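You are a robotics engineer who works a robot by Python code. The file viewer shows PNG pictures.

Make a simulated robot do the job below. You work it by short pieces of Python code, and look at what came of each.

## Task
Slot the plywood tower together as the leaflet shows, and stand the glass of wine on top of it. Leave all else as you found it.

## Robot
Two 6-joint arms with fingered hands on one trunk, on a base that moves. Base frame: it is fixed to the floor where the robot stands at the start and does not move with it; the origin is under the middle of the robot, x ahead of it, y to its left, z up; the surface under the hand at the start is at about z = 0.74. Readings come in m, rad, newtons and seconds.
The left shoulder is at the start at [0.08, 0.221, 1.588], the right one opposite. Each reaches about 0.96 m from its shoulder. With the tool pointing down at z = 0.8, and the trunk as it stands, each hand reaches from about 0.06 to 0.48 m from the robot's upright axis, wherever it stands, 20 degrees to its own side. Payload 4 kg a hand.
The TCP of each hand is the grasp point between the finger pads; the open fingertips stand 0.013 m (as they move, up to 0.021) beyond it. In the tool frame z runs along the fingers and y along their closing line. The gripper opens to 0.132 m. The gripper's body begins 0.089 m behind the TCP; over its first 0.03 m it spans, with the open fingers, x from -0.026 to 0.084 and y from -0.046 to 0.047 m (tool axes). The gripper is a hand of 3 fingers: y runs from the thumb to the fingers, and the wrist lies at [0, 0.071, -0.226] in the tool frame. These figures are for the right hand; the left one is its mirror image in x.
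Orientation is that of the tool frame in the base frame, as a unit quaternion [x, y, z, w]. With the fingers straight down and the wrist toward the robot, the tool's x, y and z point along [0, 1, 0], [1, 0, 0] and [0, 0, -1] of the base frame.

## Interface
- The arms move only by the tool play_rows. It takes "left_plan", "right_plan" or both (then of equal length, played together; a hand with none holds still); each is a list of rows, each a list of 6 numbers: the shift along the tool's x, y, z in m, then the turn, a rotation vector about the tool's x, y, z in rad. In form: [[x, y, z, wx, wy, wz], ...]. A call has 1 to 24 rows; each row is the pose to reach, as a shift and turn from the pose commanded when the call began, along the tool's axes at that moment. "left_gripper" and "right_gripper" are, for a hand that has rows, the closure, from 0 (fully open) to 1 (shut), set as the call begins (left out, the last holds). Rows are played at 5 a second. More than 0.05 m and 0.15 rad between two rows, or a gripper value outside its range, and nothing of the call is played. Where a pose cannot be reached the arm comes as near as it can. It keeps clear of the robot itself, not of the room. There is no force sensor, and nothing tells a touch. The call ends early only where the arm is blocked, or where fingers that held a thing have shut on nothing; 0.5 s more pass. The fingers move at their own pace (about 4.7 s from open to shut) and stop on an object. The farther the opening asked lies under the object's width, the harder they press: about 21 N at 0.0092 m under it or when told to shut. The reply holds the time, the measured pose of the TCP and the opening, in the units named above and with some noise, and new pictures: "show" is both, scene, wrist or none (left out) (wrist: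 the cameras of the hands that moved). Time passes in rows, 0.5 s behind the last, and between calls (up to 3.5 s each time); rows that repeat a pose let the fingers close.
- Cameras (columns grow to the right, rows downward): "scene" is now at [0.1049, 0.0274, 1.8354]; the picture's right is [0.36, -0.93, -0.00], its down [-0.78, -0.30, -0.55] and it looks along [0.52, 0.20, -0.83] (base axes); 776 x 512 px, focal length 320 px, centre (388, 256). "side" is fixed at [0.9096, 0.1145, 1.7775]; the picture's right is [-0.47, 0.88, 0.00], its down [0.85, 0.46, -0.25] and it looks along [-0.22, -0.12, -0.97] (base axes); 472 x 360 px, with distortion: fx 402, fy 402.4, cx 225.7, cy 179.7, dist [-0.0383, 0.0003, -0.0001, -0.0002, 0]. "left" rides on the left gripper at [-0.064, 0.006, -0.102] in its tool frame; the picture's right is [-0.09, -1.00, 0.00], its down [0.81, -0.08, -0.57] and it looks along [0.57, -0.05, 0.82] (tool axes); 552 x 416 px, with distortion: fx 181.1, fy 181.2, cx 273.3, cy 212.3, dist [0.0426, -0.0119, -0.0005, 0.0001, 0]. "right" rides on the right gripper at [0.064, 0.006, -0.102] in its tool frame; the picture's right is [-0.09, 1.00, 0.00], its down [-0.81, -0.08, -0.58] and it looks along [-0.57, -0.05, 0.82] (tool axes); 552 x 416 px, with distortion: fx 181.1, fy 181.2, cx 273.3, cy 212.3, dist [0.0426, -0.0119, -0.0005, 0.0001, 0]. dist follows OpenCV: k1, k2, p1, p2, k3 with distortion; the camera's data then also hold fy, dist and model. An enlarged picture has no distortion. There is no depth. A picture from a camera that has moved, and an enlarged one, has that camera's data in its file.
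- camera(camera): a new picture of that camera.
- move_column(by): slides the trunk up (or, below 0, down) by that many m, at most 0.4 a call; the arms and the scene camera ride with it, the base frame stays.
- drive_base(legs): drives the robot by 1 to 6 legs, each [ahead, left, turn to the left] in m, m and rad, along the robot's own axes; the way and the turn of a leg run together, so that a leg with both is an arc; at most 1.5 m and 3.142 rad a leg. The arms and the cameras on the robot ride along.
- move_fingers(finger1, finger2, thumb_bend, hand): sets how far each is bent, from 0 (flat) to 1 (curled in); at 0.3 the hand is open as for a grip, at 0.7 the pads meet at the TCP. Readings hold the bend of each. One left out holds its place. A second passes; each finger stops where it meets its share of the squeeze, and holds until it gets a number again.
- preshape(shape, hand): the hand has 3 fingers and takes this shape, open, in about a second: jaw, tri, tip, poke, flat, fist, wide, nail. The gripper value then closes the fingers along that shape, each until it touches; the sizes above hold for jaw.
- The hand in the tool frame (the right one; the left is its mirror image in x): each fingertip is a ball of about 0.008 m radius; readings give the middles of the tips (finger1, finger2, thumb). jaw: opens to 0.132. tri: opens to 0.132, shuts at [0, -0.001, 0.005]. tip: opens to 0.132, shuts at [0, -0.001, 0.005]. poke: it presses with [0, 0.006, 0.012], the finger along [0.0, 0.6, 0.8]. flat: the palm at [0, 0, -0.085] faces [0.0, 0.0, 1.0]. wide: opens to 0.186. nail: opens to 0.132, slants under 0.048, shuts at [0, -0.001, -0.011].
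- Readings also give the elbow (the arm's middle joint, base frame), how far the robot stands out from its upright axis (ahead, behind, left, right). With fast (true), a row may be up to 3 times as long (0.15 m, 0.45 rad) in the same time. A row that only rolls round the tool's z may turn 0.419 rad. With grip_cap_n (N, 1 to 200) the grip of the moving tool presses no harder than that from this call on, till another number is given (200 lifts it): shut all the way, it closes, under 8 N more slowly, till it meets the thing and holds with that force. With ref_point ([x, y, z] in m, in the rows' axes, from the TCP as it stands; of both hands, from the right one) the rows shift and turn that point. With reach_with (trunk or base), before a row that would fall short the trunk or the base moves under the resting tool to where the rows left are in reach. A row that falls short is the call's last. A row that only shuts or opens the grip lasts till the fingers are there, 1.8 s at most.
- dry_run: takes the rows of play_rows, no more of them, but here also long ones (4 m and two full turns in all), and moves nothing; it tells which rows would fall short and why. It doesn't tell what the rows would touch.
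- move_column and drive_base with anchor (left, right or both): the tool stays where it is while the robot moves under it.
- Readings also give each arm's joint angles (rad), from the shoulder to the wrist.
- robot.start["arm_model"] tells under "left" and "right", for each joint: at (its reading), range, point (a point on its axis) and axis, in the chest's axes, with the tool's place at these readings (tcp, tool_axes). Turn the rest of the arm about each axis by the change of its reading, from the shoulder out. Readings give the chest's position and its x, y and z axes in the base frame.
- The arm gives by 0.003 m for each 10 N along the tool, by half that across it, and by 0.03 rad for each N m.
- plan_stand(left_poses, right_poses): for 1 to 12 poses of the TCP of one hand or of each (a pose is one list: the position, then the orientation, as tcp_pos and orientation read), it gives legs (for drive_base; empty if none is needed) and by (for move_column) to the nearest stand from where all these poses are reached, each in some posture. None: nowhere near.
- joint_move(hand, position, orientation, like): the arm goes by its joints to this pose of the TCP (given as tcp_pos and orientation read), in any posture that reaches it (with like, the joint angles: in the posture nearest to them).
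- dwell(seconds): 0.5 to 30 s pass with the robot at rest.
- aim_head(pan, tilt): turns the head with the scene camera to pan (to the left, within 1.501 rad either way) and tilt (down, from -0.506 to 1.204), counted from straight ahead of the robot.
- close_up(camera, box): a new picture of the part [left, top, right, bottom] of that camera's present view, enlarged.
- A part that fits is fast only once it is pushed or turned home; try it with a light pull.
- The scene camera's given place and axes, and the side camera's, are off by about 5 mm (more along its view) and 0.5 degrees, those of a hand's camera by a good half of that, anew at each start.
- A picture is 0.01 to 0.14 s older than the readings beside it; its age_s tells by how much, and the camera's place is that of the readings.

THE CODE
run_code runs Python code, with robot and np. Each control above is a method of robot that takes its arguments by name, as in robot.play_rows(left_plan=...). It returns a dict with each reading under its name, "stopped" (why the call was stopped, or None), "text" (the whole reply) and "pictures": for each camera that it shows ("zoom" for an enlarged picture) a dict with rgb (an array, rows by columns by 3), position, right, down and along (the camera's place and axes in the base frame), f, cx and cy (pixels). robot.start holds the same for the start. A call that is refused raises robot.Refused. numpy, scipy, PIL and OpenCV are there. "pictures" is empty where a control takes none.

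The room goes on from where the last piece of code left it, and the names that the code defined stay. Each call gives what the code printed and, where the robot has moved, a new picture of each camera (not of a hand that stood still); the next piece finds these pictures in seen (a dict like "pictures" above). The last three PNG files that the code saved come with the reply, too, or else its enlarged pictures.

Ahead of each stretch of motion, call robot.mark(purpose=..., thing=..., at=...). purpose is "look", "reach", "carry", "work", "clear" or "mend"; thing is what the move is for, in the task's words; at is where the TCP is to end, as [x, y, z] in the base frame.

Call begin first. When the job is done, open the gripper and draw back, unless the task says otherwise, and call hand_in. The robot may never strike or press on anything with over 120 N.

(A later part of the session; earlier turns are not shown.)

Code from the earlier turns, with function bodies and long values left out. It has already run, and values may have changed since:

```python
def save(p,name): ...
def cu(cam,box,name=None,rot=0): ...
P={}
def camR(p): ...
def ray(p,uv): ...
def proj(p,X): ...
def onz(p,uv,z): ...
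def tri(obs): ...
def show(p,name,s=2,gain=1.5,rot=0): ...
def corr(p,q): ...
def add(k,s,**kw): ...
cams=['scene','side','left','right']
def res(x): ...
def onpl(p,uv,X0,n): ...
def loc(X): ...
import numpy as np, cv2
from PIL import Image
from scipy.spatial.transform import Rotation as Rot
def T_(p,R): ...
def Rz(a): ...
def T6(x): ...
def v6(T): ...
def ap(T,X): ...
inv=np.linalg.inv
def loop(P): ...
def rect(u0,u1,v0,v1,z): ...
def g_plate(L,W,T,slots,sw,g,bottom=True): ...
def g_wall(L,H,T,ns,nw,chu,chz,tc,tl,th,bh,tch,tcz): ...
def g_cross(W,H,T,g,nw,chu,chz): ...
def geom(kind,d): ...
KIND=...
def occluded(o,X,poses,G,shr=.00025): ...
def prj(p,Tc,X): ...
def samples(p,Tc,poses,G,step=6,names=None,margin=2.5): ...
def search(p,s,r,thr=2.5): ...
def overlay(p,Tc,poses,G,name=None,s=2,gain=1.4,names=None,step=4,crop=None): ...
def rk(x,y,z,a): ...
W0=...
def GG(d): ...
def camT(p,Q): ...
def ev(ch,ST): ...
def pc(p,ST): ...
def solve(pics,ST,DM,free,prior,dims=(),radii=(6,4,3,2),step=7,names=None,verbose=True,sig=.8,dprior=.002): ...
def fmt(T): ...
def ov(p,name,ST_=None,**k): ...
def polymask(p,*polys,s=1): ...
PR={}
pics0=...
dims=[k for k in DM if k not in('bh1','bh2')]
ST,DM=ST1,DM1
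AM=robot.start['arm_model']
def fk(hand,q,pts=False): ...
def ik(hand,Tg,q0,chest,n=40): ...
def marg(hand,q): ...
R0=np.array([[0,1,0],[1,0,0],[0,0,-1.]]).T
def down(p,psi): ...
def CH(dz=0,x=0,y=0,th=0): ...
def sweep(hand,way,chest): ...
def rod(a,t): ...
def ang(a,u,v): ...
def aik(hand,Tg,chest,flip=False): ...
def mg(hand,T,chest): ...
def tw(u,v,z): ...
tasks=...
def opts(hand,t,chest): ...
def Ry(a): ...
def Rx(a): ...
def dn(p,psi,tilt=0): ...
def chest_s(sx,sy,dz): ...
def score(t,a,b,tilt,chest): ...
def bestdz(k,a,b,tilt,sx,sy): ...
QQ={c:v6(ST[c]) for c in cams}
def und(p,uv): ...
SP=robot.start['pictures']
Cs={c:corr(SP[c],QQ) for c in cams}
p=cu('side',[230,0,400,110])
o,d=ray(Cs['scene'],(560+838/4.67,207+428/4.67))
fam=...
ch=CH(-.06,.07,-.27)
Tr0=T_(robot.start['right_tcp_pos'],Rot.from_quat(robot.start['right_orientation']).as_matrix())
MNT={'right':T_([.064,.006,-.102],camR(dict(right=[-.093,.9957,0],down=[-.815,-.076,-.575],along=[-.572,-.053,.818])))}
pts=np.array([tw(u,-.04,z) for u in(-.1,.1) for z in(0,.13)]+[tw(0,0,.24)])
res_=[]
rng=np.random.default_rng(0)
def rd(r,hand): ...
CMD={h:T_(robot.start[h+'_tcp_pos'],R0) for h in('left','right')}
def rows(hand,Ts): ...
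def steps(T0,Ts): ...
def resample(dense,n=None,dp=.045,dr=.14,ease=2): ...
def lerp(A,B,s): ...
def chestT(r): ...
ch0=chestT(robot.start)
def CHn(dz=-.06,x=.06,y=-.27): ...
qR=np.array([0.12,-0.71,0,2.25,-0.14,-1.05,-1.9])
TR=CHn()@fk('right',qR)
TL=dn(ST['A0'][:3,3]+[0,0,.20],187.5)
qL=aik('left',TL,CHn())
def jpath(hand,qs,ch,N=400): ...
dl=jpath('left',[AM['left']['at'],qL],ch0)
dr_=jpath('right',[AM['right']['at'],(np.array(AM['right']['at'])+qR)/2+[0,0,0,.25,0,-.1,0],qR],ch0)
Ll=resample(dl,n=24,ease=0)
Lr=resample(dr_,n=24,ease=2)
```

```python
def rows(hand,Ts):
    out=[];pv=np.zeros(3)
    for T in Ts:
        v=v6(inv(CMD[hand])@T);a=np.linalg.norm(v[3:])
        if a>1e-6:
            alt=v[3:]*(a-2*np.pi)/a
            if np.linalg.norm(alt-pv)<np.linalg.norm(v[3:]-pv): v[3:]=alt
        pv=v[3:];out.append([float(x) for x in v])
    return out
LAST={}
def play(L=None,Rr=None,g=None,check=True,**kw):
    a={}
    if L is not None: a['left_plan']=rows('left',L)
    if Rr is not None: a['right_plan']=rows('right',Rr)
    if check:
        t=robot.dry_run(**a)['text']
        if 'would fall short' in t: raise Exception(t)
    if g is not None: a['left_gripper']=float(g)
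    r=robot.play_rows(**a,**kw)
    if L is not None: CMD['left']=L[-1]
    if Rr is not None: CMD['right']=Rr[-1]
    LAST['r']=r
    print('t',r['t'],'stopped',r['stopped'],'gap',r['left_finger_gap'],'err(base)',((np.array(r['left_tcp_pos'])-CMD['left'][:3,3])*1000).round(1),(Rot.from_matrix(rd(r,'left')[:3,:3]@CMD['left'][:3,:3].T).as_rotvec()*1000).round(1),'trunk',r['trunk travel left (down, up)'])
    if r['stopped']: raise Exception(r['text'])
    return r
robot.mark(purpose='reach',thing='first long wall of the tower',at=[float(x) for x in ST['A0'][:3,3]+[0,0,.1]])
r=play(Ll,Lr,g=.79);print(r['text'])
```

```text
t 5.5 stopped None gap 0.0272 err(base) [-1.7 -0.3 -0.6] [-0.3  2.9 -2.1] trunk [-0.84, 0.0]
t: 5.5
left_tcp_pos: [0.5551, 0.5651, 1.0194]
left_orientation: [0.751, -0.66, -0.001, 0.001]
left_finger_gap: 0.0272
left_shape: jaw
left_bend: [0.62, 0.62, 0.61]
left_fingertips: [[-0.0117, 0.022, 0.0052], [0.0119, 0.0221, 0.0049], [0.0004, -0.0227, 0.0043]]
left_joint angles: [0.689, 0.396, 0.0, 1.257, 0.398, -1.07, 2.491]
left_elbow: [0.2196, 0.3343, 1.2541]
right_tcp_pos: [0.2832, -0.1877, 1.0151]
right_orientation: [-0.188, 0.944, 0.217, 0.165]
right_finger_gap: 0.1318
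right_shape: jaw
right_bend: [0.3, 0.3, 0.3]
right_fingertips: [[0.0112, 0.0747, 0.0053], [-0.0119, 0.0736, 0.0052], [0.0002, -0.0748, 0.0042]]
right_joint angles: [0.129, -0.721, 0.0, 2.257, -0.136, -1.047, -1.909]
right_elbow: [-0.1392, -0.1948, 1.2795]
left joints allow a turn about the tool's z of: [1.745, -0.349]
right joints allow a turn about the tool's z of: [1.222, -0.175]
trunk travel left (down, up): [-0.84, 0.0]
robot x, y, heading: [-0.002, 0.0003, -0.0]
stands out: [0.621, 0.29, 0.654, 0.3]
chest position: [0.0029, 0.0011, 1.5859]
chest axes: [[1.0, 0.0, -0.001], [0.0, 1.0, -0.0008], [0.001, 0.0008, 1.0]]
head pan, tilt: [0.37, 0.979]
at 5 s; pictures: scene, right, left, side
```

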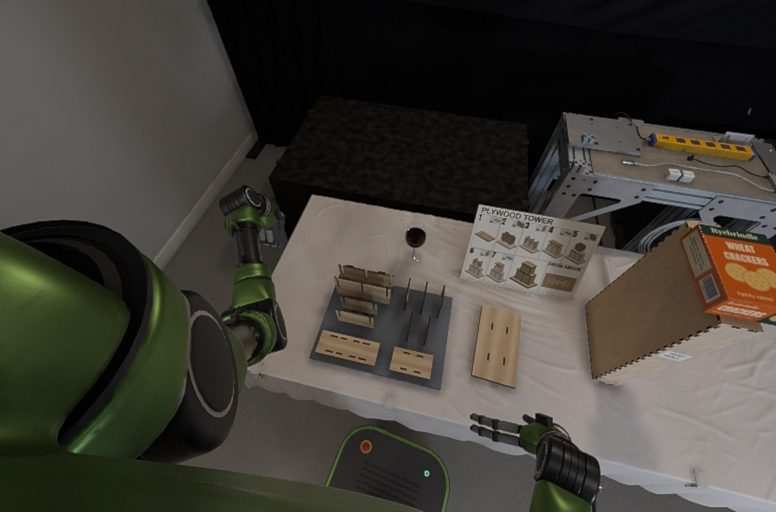

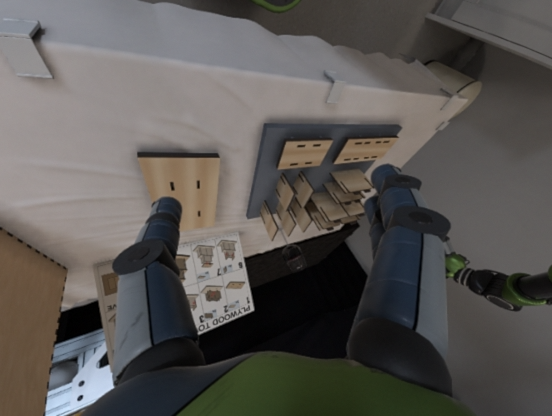

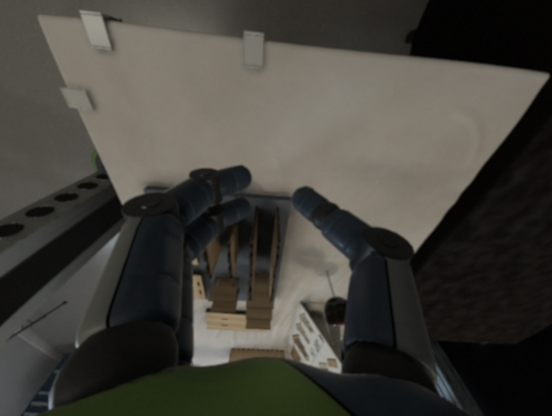

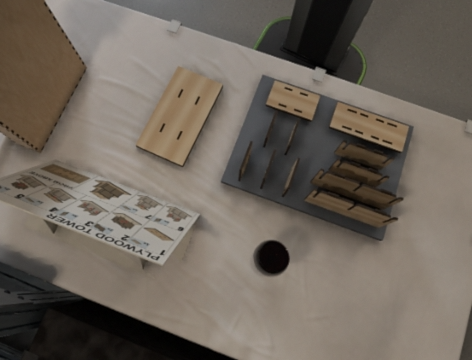

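```python
p=cu('scene',[455,198,610,300]);show(p,'a.png',s=2,gain=1.5)
p=cu('right',[425,240,505,300]);show(p,'b.png',s=2,gain=1.6)
pf=cu('left',[100,130,440,386]);show(pf,'c.png',s=2,gain=3)
print({k:v for k,v in pf.items() if k!='rgb'})
print({k:v for k,v in seen['left'].items() if k!='rgb'})
r2=robot.camera(camera='left');print(r2.keys(),r2['text'])
```

```text
{'position': array([0.5397, 0.628 , 1.1217]), 'right': array([ 0.9756,  0.2196, -0.0019]), 'down': array([ 0.1808, -0.7983,  0.5745]), 'along': array([ 0.1246, -0.5609, -0.8185]), 'f': 301.4, 'cx': 281.1, 'cy': 135.7, 'age_s': 0.053}
{'position': array([0.5397, 0.628 , 1.1217]), 'right': array([ 0.9756,  0.2196, -0.0019]), 'down': array([ 0.1808, -0.7983,  0.5745]), 'along': array([ 0.1246, -0.5609, -0.8185]), 'f': 181.1, 'cx': 273.3, 'cy': 212.3, 'fy': 181.2, 'dist': array([ 0.0426, -0.0119, -0.0005,  0.0001,  0.    ]), 'model': 'radial', 'age_s': 0.053}
dict_keys(['stopped', 'text', 'taken', 'pictures']) taken
at 5 s; pictures: a.png, b.png, c.png
```

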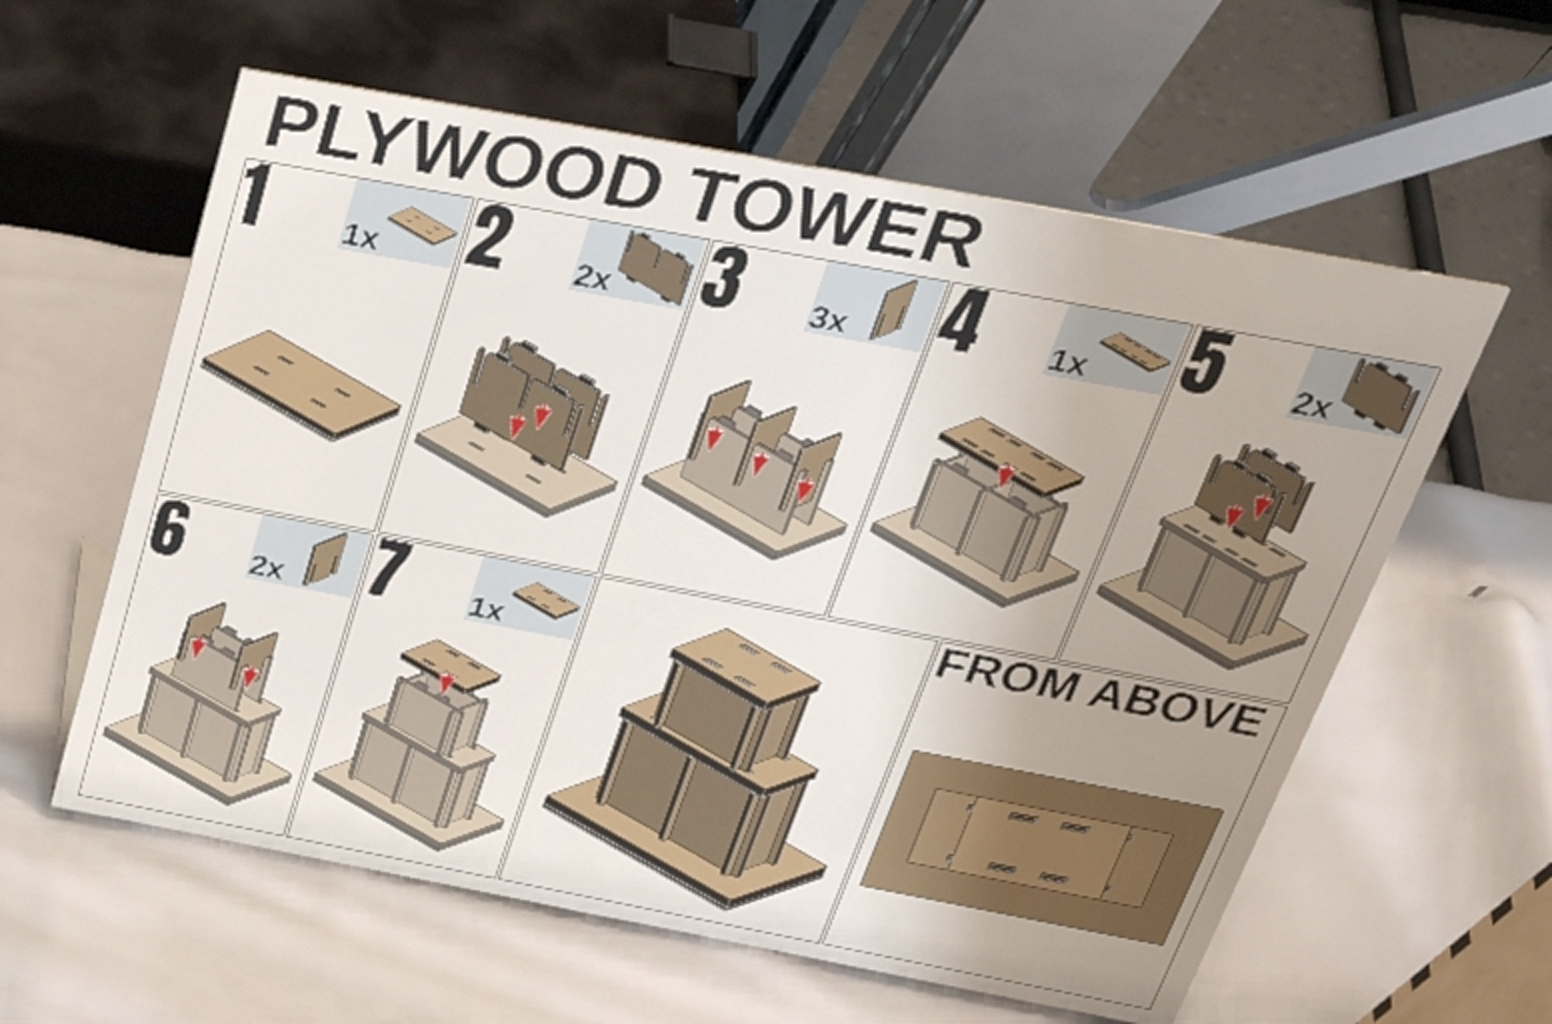

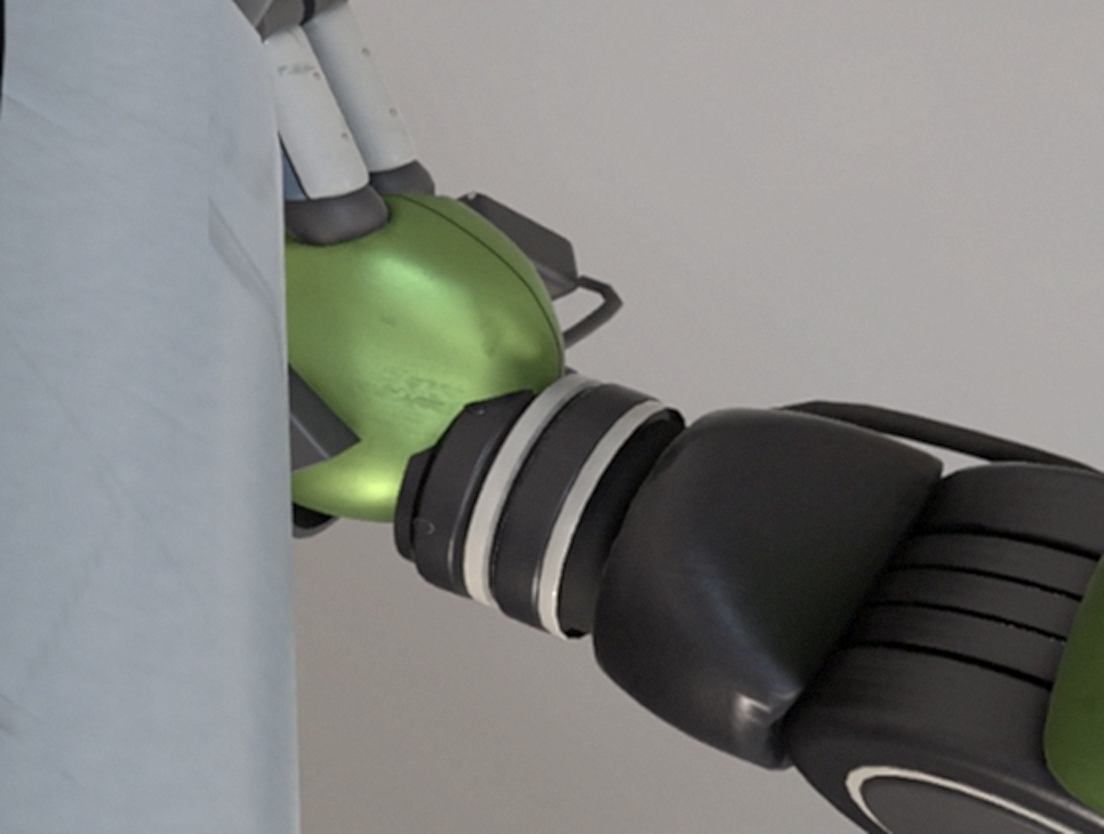

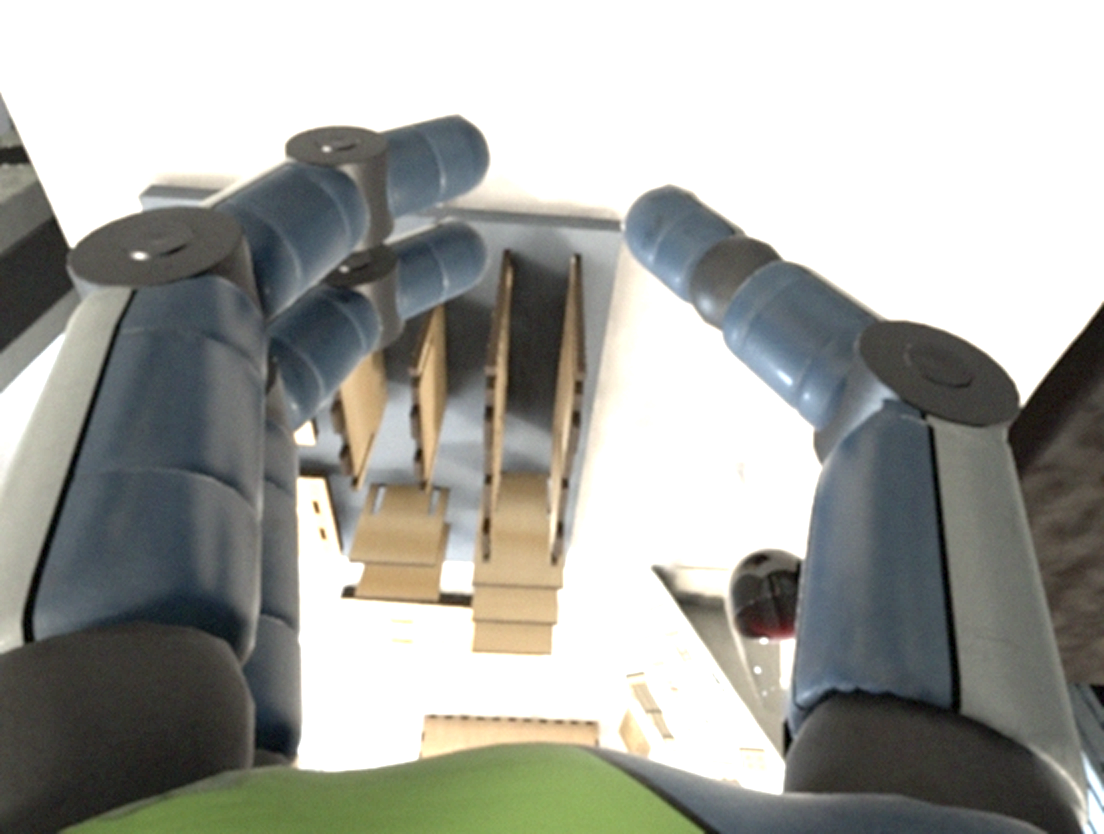

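```python
pf['cam']='left'
Tc=T_(pf['position'],camR(pf));print(fmt(inv(rd(r,'left'))@Tc),fmt(MNT['left']))
print(fmt(inv(rd(robot.start,'left'))@T_(SP['left']['position'],camR(SP['left']))))
print((R0.T@camR(SP['left'])).T,(CMD['left'][:3,:3].T@camR(pf)).T)
def tool_pt(p,uv,x):
    M=MNT['left']@ST['left'];d=M[:3,:3]@np.array([(uv[0]-p['cx'])/p['f'],(uv[1]-p['cy'])/p['f'],1]);return ((M[:3,3]+d*(x-M[0,3])/d[0])*1000).round(1)
for n,uv,x in[('tip1',(452,157),-.0118),('tip2',(455,255),.0118),('thumb',(664,226),0),('dip',(336,146),-.0205),('pip',(155,245),-.022),('tdip',(735,278),0),('tpip',(938,372),-.0105),('mcp',(90,740),-.012),('tmcp',(945,790),0)]: print(n,tool_pt(pf,np.array(uv)/2,x))
pl=SP['left']
for n,uv,x in[('tip1',(151,172),-.0118),('thumb',(382,206),0),('dip',(130,173),-.0205),('pip',(103,211),-.022),('tpip',(411,252),-.0105)]: print('open',n,tool_pt(pl,und(pl,uv),x))
```

```text
[  -64.38     7.48  -102.27] mm  [ -35.09    0.05  -95.30] deg [  -64.00     6.00  -102.00] mm  [ -35.08   -0.01  -95.33] deg
[  -63.89     5.99  -101.50] mm  [ -35.04    0.17  -95.44] deg
[[-0.0934 -0.9956 -0.003 ]
 [ 0.8153 -0.0747 -0.5742]
 [ 0.5714 -0.0561  0.8187]] [[-0.0903 -0.9959  0.002 ]
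 [ 0.815  -0.0751 -0.5746]
 [ 0.5724 -0.0502  0.8185]]
tip1 [-11.8  21.3   8.9]
tip2 [11.8 21.1  9.4]
thumb [  0.  -23.2   8.8]
dip [-20.5  37.2  -9.1]
pip [-22.   47.3 -42.7]
tdip [  0.  -34.3  -8.6]
tpip [-10.5 -51.3 -42.6]
mcp [-12.   31.  -86.1]
tmcp [  0.  -34.9 -84.1]
open tip1 [-11.8  75.1   5.9]
open thumb [  0.  -77.9   6.7]
open dip [-20.5  71.2 -15.3]
open pip [-22.   58.9 -48.7]
open tpip [-10.5 -58.6 -47.1]
at 5 s; pictures: none, as the robot has not moved
```

```python
r0=LAST['r']
r=robot.drive_base(legs=[[.06,-.27,0]]);print(r['stopped'],r['robot x, y, heading'])
if not r['stopped']:
    r=robot.move_column(by=-.06);print(r['text']);LAST['r']=r
```

```text
None [0.0614, -0.2674, -0.004]
t: 9.4
left_tcp_pos: [0.6161, 0.2947, 0.9614]
left_orientation: [0.75, -0.662, -0.001, 0.0]
left_finger_gap: 0.0272
left_shape: jaw
left_bend: [0.62, 0.62, 0.61]
left_fingertips: [[-0.0117, 0.022, 0.0052], [0.0119, 0.0221, 0.0049], [0.0004, -0.0227, 0.0043]]
left_joint angles: [0.691, 0.398, 0.0, 1.258, 0.398, -1.073, 2.492]
left_elbow: [0.2812, 0.0679, 1.1967]
right_tcp_pos: [0.3437, -0.4568, 0.9543]
right_orientation: [-0.186, 0.944, 0.215, 0.165]
right_finger_gap: 0.1318
right_shape: jaw
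right_bend: [0.3, 0.3, 0.3]
right_fingertips: [[0.0112, 0.0747, 0.0053], [-0.0119, 0.0736, 0.0052], [0.0002, -0.0748, 0.0042]]
right_joint angles: [0.127, -0.719, 0.0, 2.257, -0.134, -1.051, -1.909]
right_elbow: [-0.0787, -0.461, 1.2192]
trunk travel left (down, up): [-0.78, 0.06]
robot x, y, heading: [0.0613, -0.2673, -0.004]
stands out: [0.621, 0.29, 0.654, 0.3]
chest position: [0.0629, -0.2681, 1.5268]
chest axes: [[1.0, -0.004, -0.001], [0.004, 1.0, -0.0007], [0.001, 0.0007, 1.0]]
head pan, tilt: [0.37, 0.979]
at 9 s; pictures: scene, right, left, side
```

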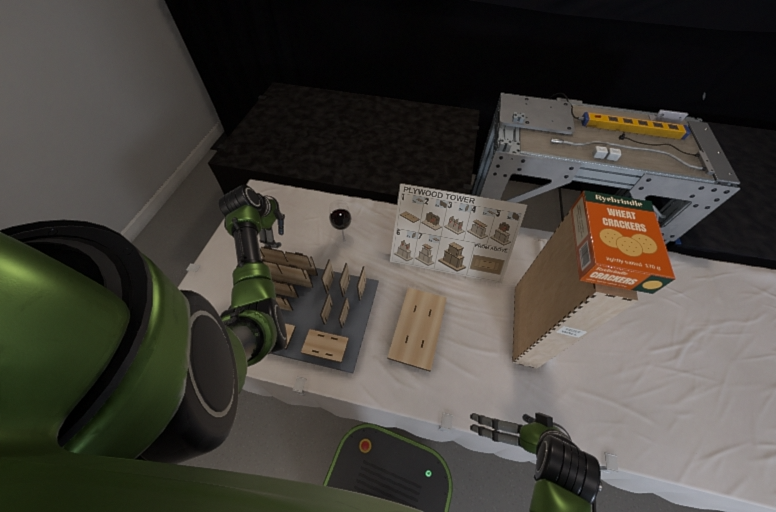

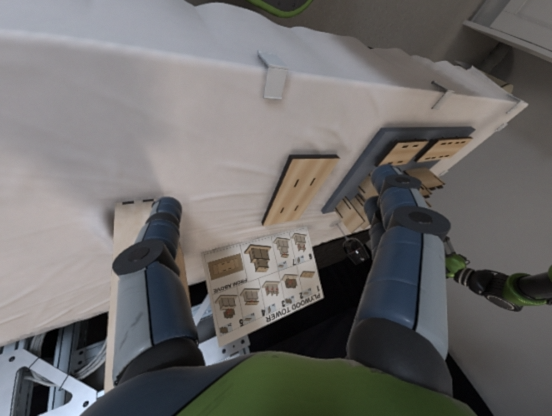

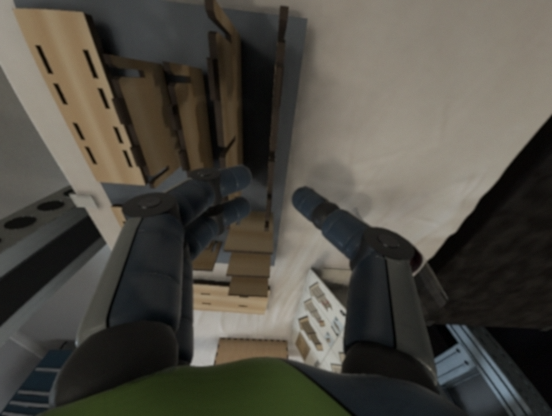

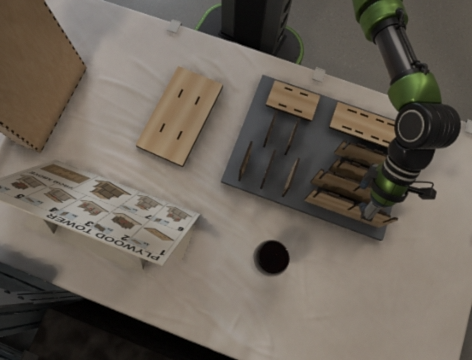

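```python
def baseT(r):
    x,y,th=r['robot x, y, heading'];return T_([x,y,-r['trunk travel left (down, up)'][1]],Rz(th))
dT=baseT(r)@inv(baseT(r0))
for h in CMD: CMD[h]=dT@CMD[h];print(h,fmt(CMD[h]),fmt(rd(r,h)))
SZ={'scene':(776,512),'side':(472,360),'left':(552,416),'right':(552,416)}
def caps(r):
    C=[];ch=chestT(r)
    for h in('left','right'):
        T=rd(r,h)
        for x,y,z in r[h+'_fingertips']:
            s=np.sign(y);f=(abs(y)-.022)/.052
            pp=[(x,s*.033,-.088),(x,s*(.049+.010*f),-.045-.005*f),(x,s*(.036+.035*f),z-.017-.005*f),(x,y,z)];pp=ap(T,pp)
            C+=[(pp[0],pp[1],.016),(pp[1],pp[2],.0135),(pp[2],pp[3],.0115)]
        sx=-1 if h=='left' else 1
        C+=[(*ap(T,[(0,-.015,-.12),(0,.02,-.125)]),.038),(*ap(T,[(0,.02,-.15),(0,.07,-.226)]),.05),(*ap(T,[(-.03,.07,-.226),(.03,.07,-.226)]),.058),(*ap(T,[(0,0,-.14),(sx*.07,.006,-.115)]),.02)]
        _,ps,_=fk(h,r[h+'_joint angles'],True);ps=ap(ch,ps);C+=[(ps[1],ps[3],.07),(ps[3],ps[4],.07),(ps[4],ps[5],.055)]
    return C
def robmask(p,Tc,C):
    h,w=p['rgb'].shape[:2];v,u=np.mgrid[0:h:3,0:w:3];d=np.stack([(u+1-p['cx'])/p['f'],(v+1-p['cy'])/p['f'],np.ones(u.shape)],-1);d/=np.linalg.norm(d,axis=2,keepdims=True);m=np.zeros(u.shape,bool);Ti=inv(Tc)
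    for a,b,rr in C:
        cs=ap(Ti,np.linspace(a,b,int(np.linalg.norm(b-a)/rr*2)+2));n=np.linalg.norm(cs,axis=1)
        if n.min()<rr*1.3: continue
        for c,k in zip(cs,n): m|=d@c>np.sqrt(k*k-rr*rr)
    return np.repeat(np.repeat(m,3,0),3,1)[:h,:w]
def rawproj(p,Tc,X):
    c=ap(inv(Tc),X);x=c[:,:2]/np.maximum(c[:,2:],1e-3)
    if 'dist' in p: r2=np.minimum((x**2).sum(1,keepdims=True),4);x=x*(1+p['dist'][0]*r2+p['dist'][1]*r2**2)
    return x*p['f']+[p['cx'],p['cy']]
def boxfor(cam,X,pad=1.12):
    p=robot.camera(camera=cam)['pictures'][cam];u=rawproj(p,T_(p['position'],camR(p))@ST[cam],X);W,H=SZ[cam];u=np.clip(u,0,[W,H]);c=(u.min(0)+u.max(0))/2;e=(u.max(0)-u.min(0))*pad
    k=min(1,max(e[0]/W,e[1]/H,1/6));w,h=W*k,H*k;x0=np.clip(c[0]-w/2,0,W-w);y0=np.clip(c[1]-h/2,0,H-h);return [int(x0),int(y0),int(x0+w),int(y0+h)]
CFG={n:[n+'0'] for n in W0};SH=[];
def corners(n,T=None):
    B=geom(KIND[n],DM)[1];lo=B[:,0].min(0);hi=B[:,1].max(0);return ap(ev(CFG[n],ST) if T is None else T,[(x,y,z) for x in(lo[0],hi[0]) for y in(lo[1],hi[1]) for z in(lo[2],hi[2])])
def shot(specs):
    i=len(SH);out=[];C=caps(LAST['r'])
    for j,(cam,b) in enumerate(specs):
        if isinstance(b,np.ndarray): b=boxfor(cam,b)
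        p=cu(cam,b);p['cam']=cam;p['id']='%d%s%d'%(i,cam,j);p['cfg']=dict(CFG);T=T_(p['position'],camR(p))
        if cam=='side': p['chain']=[T,cam]
        else:
            k='n%d%s'%(i,cam);ST[k]=np.eye(4);PR[k]=(np.eye(4),[.0006]*3+[.002]*3);p['chain']=[T,k,cam]
        p['mask']=robmask(p,ev(p['chain'],ST),C);p['cmd']=CMD['left'].copy();out.append(p)
    SH.append(out);return out
def blocks(pics): return sorted(set(x for p in pics for x in p['chain'] if isinstance(x,str) and x[0]=='n'))
for p in pics0:
    if p['cam']!='side' and len(p['chain'])==2:
        k='nS'+p['cam'];ST[k]=np.eye(4);PR[k]=(np.eye(4),[.0006]*3+[.002]*3);p['chain'].insert(1,k)
cat=lambda *n:np.vstack([corners(x) for x in n])
s0=shot([('left',[10,0,320,234]),('left',[170,0,430,196]),('left',[170,180,360,323]),('scene',cat('base')),('scene',cat('X1','X3','top')),('right',cat('base')),('right',cat('deck','top','X3')),('side',cat('base'))])
ST,_=solve(s0,ST,DM,blocks(s0),PR,radii=(12,10,8,6,4,3))
print(solve.stat)
for k in blocks(s0): print(k,fmt(ST[k]))
ov(s0[0],'a.png',gain=2);ov(s0[3],'b.png');ov(s0[5],'c.png');
```

```text
left [  622.37   295.57   960.04] mm  [-179.99    0.00  -82.73] deg [  616.10   294.70   961.40] mm  [ 179.92    0.09  -82.87] deg
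right [  349.85  -457.89   952.54] mm  [ 157.92   23.31 -162.26] deg [  343.70  -456.80   954.30] mm  [ 157.99   23.07 -162.25] deg
n 4551 med 0.175 inl 0.89
{('0left0', 'rack'): (93, 0.1), ('0left0', 'deck'): (199, 0.17), ('0left0', 'A'): (215, 0.61), ('0left0', 'B'): (152, 0.21), ('0left0', 'C'): (116, 0.24), ('0left0', 'D'): (169, 0.23), ('0left0', 'X1'): (5, 0.44), ('0left1', 'rack'): (74, 0.12), ('0left1', 'A'): (207, 0.6), ('0left1', 'B'): (184, 0.2), ('0left1', 'C'): (132, 0.18), ('0left1', 'D'): (11, 0.43), ('0left2', 'base'): (77, 0.14), ('0left2', 'rack'): (60, 0.16), ('0left2', 'A'): (106, 0.62), ('0left2', 'X1'): (59, 0.32), ('0left2', 'X2'): (50, 0.19), ('0left2', 'X3'): (43, 0.21), ('0left2', 'Y2'): (28, 0.28), ('0scene3', 'base'): (257, 0.11), ('0scene3', 'rack'): (76, 0.12), ('0scene3', 'top'): (18, 0.15), ('0scene3', 'X3'): (40, 0.1), ('0scene3', 'Y2'): (18, 0.18), ('0scene4', 'base'): (109, 0.05), ('0scene4', 'rack'): (116, 0.1), ('0scene4', 'deck'): (16, 0.09), ('0scene4', 'top'): (149, 0.12), ('0scene4', 'A'): (97, 0.25), ('0scene4', 'B'): (102, 0.16), ('0scene4', 'C'): (40, 0.13), ('0scene4', 'D'): (11, 0.12), ('0scene4', 'X1'): (71, 0.21), ('0scene4', 'X2'): (69, 0.14), ('0scene4', 'X3'): (64, 0.13), ('0scene4', 'Y1'): (54, 0.15), ('0scene4', 'Y2'): (53, 0.16), ('0right5', 'base'): (300, 0.39), ('0right5', 'rack'): (52, 0.35), ('0right5', 'X2'): (4, 0.18), ('0right5', 'X3'): (86, 0.11), ('0right6', 'base'): (36, 0.36), ('0right6', 'rack'): (100, 0.12), ('0right6', 'deck'): (121, 0.12), ('0right6', 'top'): (68, 0.21), ('0right6', 'D'): (37, 0.17), ('0right6', 'X2'): (17, 0.16), ('0right6', 'X3'): (86, 0.18), ('0right6', 'Y2'): (17, 0.16), ('0side7', 'base'): (215, 0.08), ('0side7', 'rack'): (34, 0.05), ('0side7', 'X3'): (38, 0.08)}
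n0left [   -0.97     3.13     1.58] mm  [   0.13    0.13   -0.02] deg
n0right [   -4.21    -2.11    -1.86] mm  [   0.03   -0.15    0.06] deg
n0scene [   -0.26    -0.14     0.48] mm  [   0.00    0.01    0.01] deg
at 9 s; pictures: a.png, b.png, c.png
```

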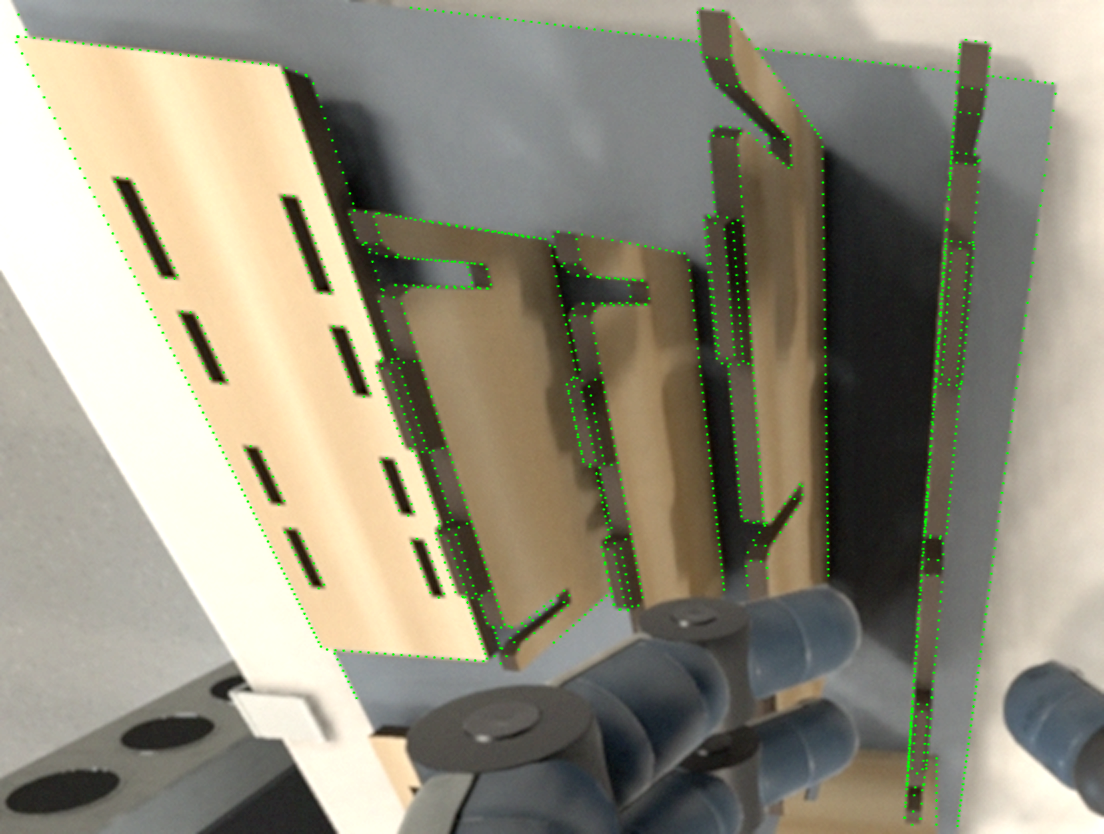

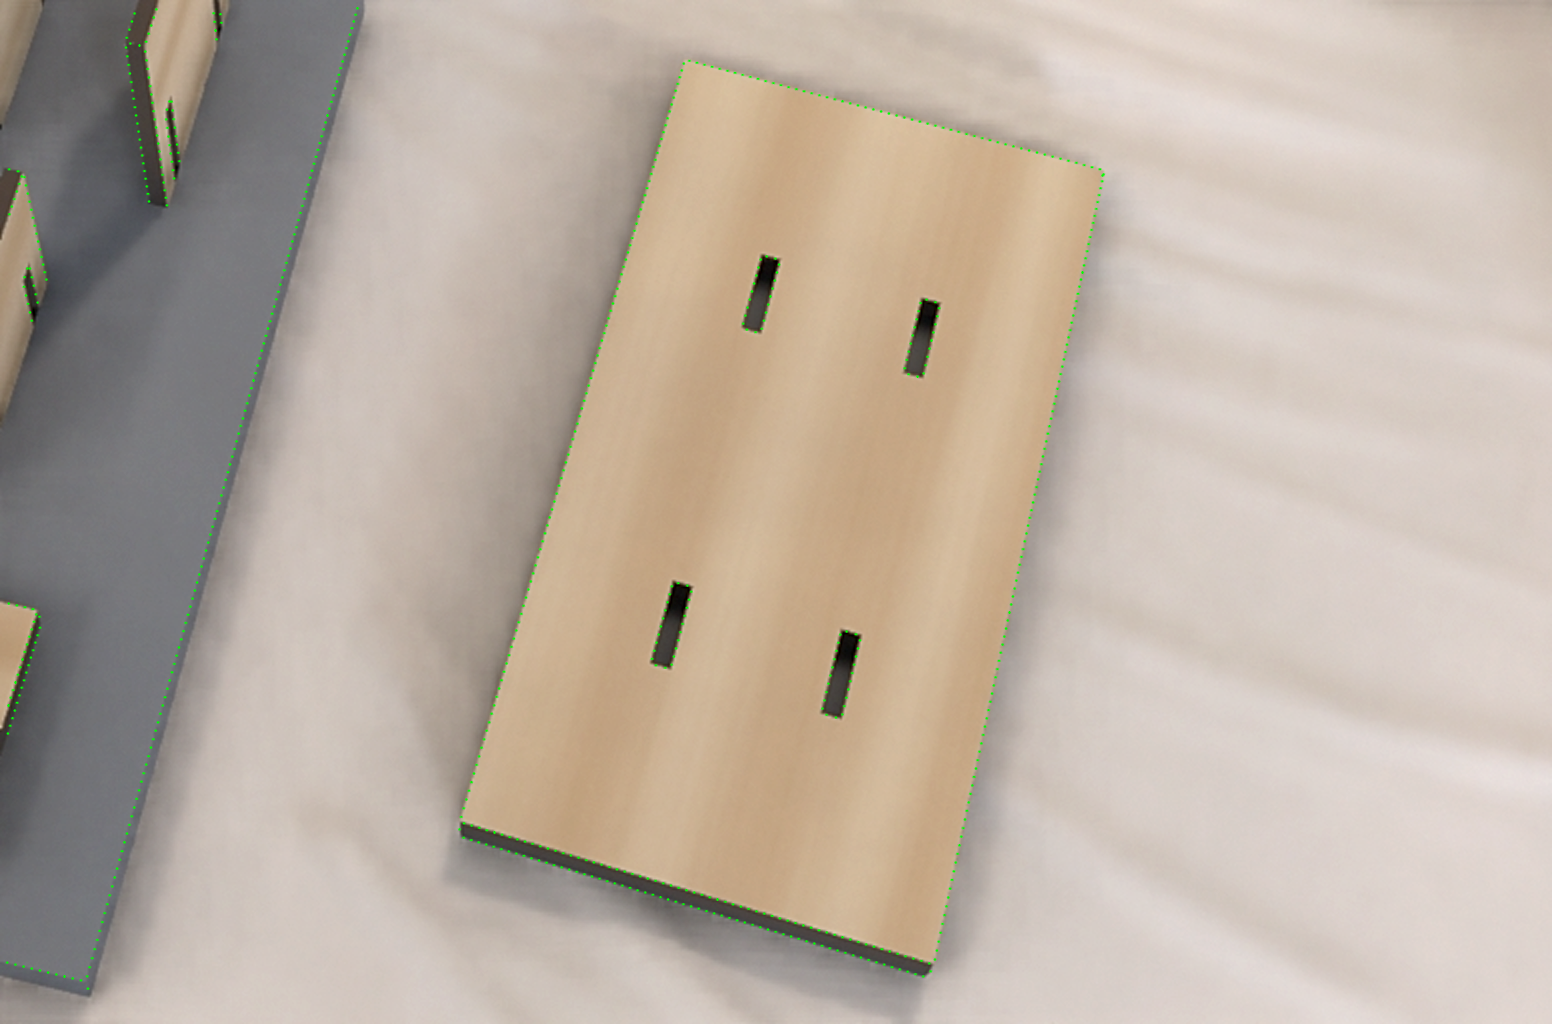

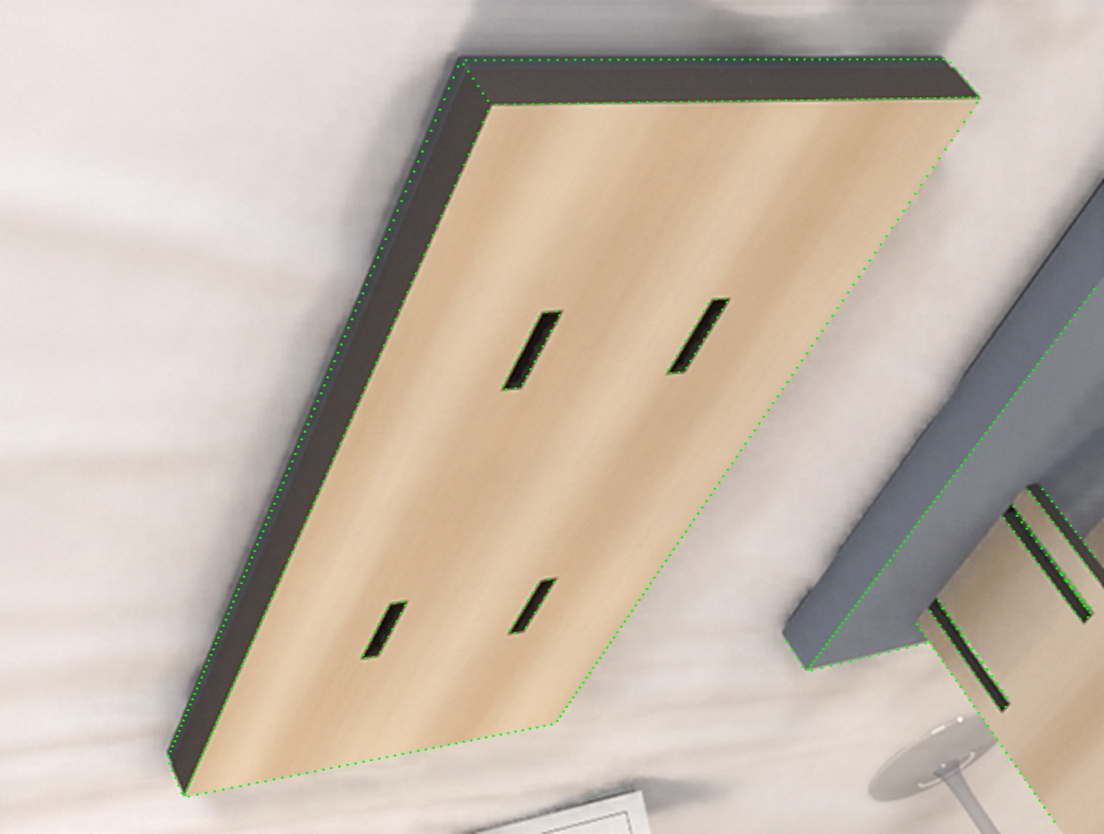

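```python
DM['Tb']=.0165
allp=pics0+s0
free=[n+'0' for n in W0]+cams+blocks(allp)
ST,DM=solve(allp,ST,DM,free,PR,dims,radii=(4,3,2,2))
for k in free: print(k,fmt(ST[k]),(solve.sd[k]*1000).round(1))
print({k:float(round(v*1000,2)) for k,v in DM.items()})
def tcp_vis(p): return ev(p['chain'][:2],ST)@inv(MNT['left'])
print(fmt(tcp_vis(s0[0])),fmt(s0[0]['chain'][0]@inv(MNT['left'])))
for n,uv,x in[('tip1',(452,157),-.0118),('tip2',(455,255),.0118),('thumb',(664,226),0)]: print(n,tool_pt(pf,np.array(uv)/2,x))
pt=cu('left',[205,145,335,243]);im=cv2.resize(pt['rgb'],None,fx=2,fy=2,interpolation=cv2.INTER_CUBIC);im=(255*np.clip(im/255*2.5,0,1)**.8).astype(np.uint8)
def drawtips(p,im,tips,s=2,rad=.008):
    Tc=MNT['left']@ST['left']
    for t in tips:
        d=np.array(t)-Tc[:3,3];d/=np.linalg.norm(d);a=np.cross(d,[0,1,0]);a/=np.linalg.norm(a);b=np.cross(d,a)
        for u in prj(p,Tc,np.array([t+rad*(a*np.cos(k)+b*np.sin(k)) for k in np.linspace(0,6.28,50)]))[0]: cv2.circle(im,(int((u[0]+.5)*s),int((u[1]+.5)*s)),1,(255,255,0),-1)
drawtips(pt,im,r['left_fingertips']);Image.fromarray(im).save('a.png')
```

```text
n 12579 med 0.127 inl 0.92
base0 [  574.31  -202.78   759.95] mm  [  -0.00    0.00    3.74] deg [0.4 0.5 1.3 0.3 0.3 0.9]
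rack0 [  496.04   180.72   760.95] mm  [  -0.00    0.00    7.45] deg [0.4 0.4 1.3 0.3 0.3 0.9]
deck0 [  374.26   265.45   782.91] mm  [   0.00   -0.00   97.44] deg [0.4 0.4 1.3 0.3 0.3 1. ]
top0 [  402.08    52.60   782.95] mm  [   0.00   -0.00   97.44] deg [0.4 0.4 1.3 0.3 0.3 1.1]
A0 [  616.63   297.15   760.88] mm  [   0.05    0.01   97.45] deg [0.4 0.4 1.3 0.7 0.9 1. ]
B0 [  567.25   290.70   761.04] mm  [  -0.01   -0.01   97.46] deg [0.4 0.4 1.3 0.6 0.8 1. ]
C0 [  517.78   284.22   761.24] mm  [  -0.01   -0.02   97.45] deg [0.4 0.4 1.3 0.8 1.  1.1]
D0 [  468.25   277.79   761.19] mm  [   0.02   -0.04   97.46] deg [0.4 0.4 1.3 0.7 0.9 1.1]
X10 [  612.07   140.61   748.31] mm  [   0.08   -0.01    7.42] deg [0.4 0.4 1.3 1.1 1.6 1.6]
X20 [  619.78    81.16   748.34] mm  [   0.05    0.00    7.42] deg [0.4 0.4 1.3 1.  1.6 1.5]
X30 [  627.50    21.66   748.25] mm  [   0.02   -0.00    7.42] deg [0.4 0.4 1.3 1.  1.4 1.4]
Y10 [  507.03    96.22   748.05] mm  [  -0.32    0.01    7.29] deg [0.4 0.4 1.4 1.6 1.9 1.7]
Y20 [  514.72    37.05   748.54] mm  [  -0.04   -0.00    7.45] deg [0.4 0.4 1.3 1.4 1.8 1.5]
scene [   -3.76     0.11     5.01] mm  [  -0.03    0.78    0.28] deg [0.9 1.1 1.9 1.5 1.5 1.6]
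side [   -0.56     1.40     0.58] mm  [   0.22    0.20    0.08] deg [0.6 0.7 1.9 0.6 0.5 0.9]
left [    1.57     2.06     1.37] mm  [  -0.02   -0.16    0.18] deg [0.4 0.9 1.3 1.3 1.4 1.5]
right [    0.72    -1.70    -3.22] mm  [  -0.13    0.05   -0.22] deg [0.6 1.2 1.2 1.5 1.6 1.4]
n0left [   -0.11     0.23    -0.27] mm  [   0.03    0.04    0.02] deg [0.6 0.5 0.5 1.4 1.4 1.4]
n0right [   -0.28    -0.39     0.19] mm  [   0.01   -0.06   -0.04] deg [0.6 0.5 0.5 1.4 1.4 1.4]
n0scene [   -0.28    -0.08     0.14] mm  [  -0.01    0.04    0.02] deg [0.5 0.5 0.4 1.4 1.4 1.4]
nSleft [    0.23    -0.08     0.30] mm  [  -0.04   -0.08    0.03] deg [0.6 0.5 0.5 1.4 1.4 1.4]
nSright [    0.34     0.26    -0.27] mm  [  -0.04    0.07   -0.02] deg [0.6 0.5 0.5 1.5 1.5 1.4]
nSscene [    0.20     0.09    -0.11] mm  [   0.00    0.03    0.01] deg [0.5 0.5 0.4 1.4 1.4 1.4]
{'T': 5.88, 'Lb': 259.63, 'Wb': 139.83, 'Tb': 15.87, 't1': 55.91, 's1': 26.18, 't2': 21.95, 's2': 22.25, 'sw': 5.98, 'g': 25.96, 'Lr': 329.5, 'Wr': 439.44, 'Tr': 16.0, 'L1': 199.92, 'L2': 129.98, 'W': 76.16, 'Wx': 75.9, 'Td': 11.59, 'H1': 119.94, 'H2': 89.81, 'n1': 87.9, 'n2': 52.94, 'nw': 6.23, 'chu': 2.48, 'chz': 6.5, 'l1': 25.94, 'l2': 21.99, 'th': 11.37, 'bh1': 12.0, 'bh2': 8.0, 'tch': 1.24, 'tcz': 2.17}
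[  617.16   294.23   960.09] mm  [ 179.89    0.05  -82.90] deg [  617.20   294.22   959.77] mm  [ 179.85    0.01  -82.90] deg
tip1 [-11.8  20.9   4.4]
tip2 [11.8 20.9  6.1]
thumb [  0.  -22.3   5. ]
at 9 s; pictures: a.png
```

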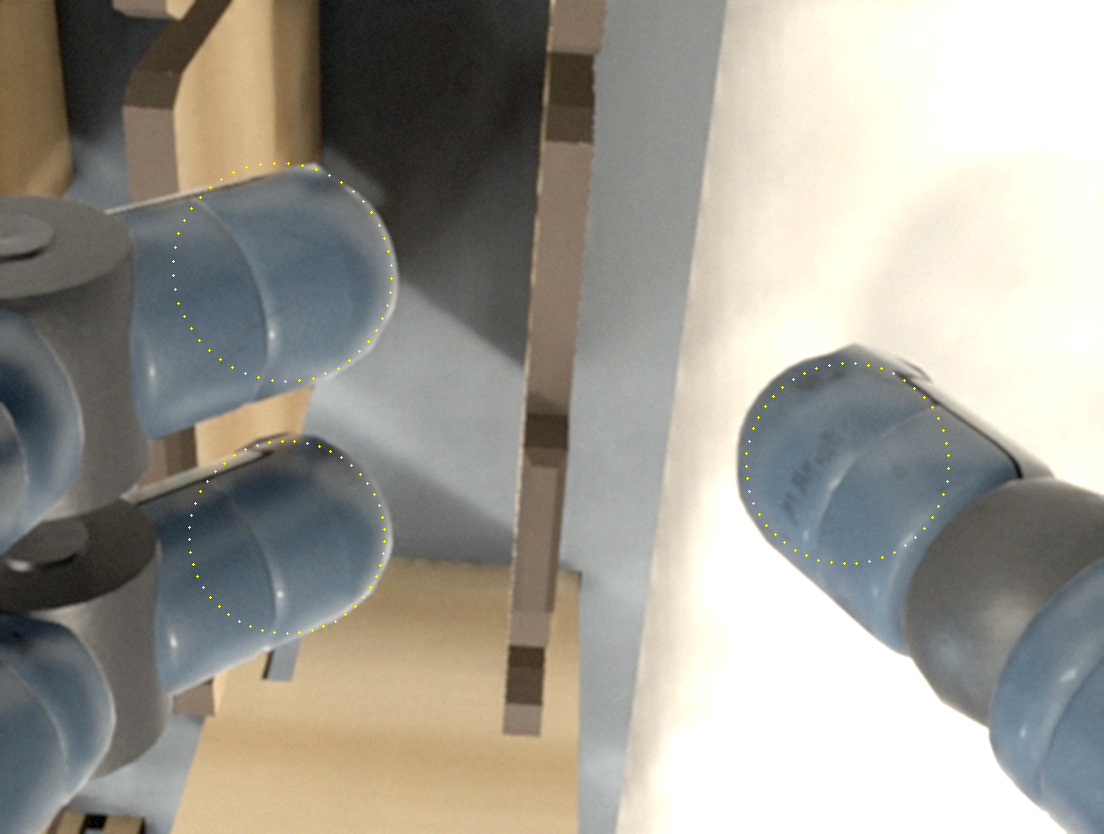

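```python
DM.update({k:v/1000 for k,v in dict(Lb=260,Wb=140,t1=56,t2=22,g=26,L1=200,L2=130,Wx=76,H1=120,H2=90,n1=88,n2=53,l1=26,l2=22,Tb=16,bh1=11.5,bh2=11.5).items()})
ST,DM=solve(allp,ST,DM,free,PR,['T','s1','s2','sw','Lr','Wr','W','Td','nw','th'],radii=(3,2,2))
for k in('base0','A0','left'): print(k,fmt(ST[k]))
CMD['left']=tcp_vis(s0[0]);print(fmt(CMD['left']))
def yaw(T): return np.degrees(np.arctan2(T[1,0],T[0,0]))
def sm(x): x=np.clip(x,0,1);return x*x*(3-2*x)
def descend(Tg,frac=.6,dp=.025,ease=2):
    A=CMD['left'];D=[]
    for s in np.linspace(0,1,600):
        T=lerp(A,Tg,sm(s/frac));T[2,3]=A[2,3]*(1-s)+Tg[2,3]*s;D.append(T)
    return resample(D,dp=dp,ease=ease)
gc=lambda gap:1-gap/.132
Tg=dn(ap(ST['A0'],[0,0,.108]),yaw(ST['A0'])+90)
robot.mark(purpose='reach',thing='first long wall of the tower',at=Tg[:3,3].tolist())
r=play(descend(Tg),g=gc(.017))
s1=shot([('left',[10,0,320,234]),('left',[170,0,430,196]),('left',[170,180,360,323])])
ST,_=solve(s1,ST,DM,blocks(s1),PR,radii=(6,4,3,2))
print(fmt(tcp_vis(s1[0])),fmt(Tg),fmt(ST['n1left']));print(r['left_fingertips'])
ov(s1[0],'a.png',gain=2)
```

```text
n 12565 med 0.128 inl 0.92
base0 [  574.35  -203.14   760.51] mm  [  -0.00    0.00    3.73] deg
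A0 [  616.70   297.31   761.50] mm  [   0.05    0.01   97.46] deg
left [    1.60     2.53     0.67] mm  [  -0.02   -0.16    0.17] deg
[  617.17   294.42   960.12] mm  [ 179.90    0.04  -82.89] deg
t 11.6 stopped None gap 0.0172 err(base) [ 1.  -0.9  2.1] [ 1.3  1.5 -5.7] trunk [-0.78, 0.06]
n 1772 med 0.223 inl 0.81
[  617.36   296.19   870.66] mm  [ 179.94    0.08  -82.88] deg [  616.79   297.35   869.50] mm  [ 180.00    0.00  -82.54] deg [    0.47    -1.08     0.27] mm  [   0.04    0.01    0.05] deg
[[-0.0125, 0.0169, 0.0053], [0.0122, 0.0174, 0.0048], [-0.001, -0.0176, 0.0038]]
at 12 s; pictures: scene, left, side, a.png
```

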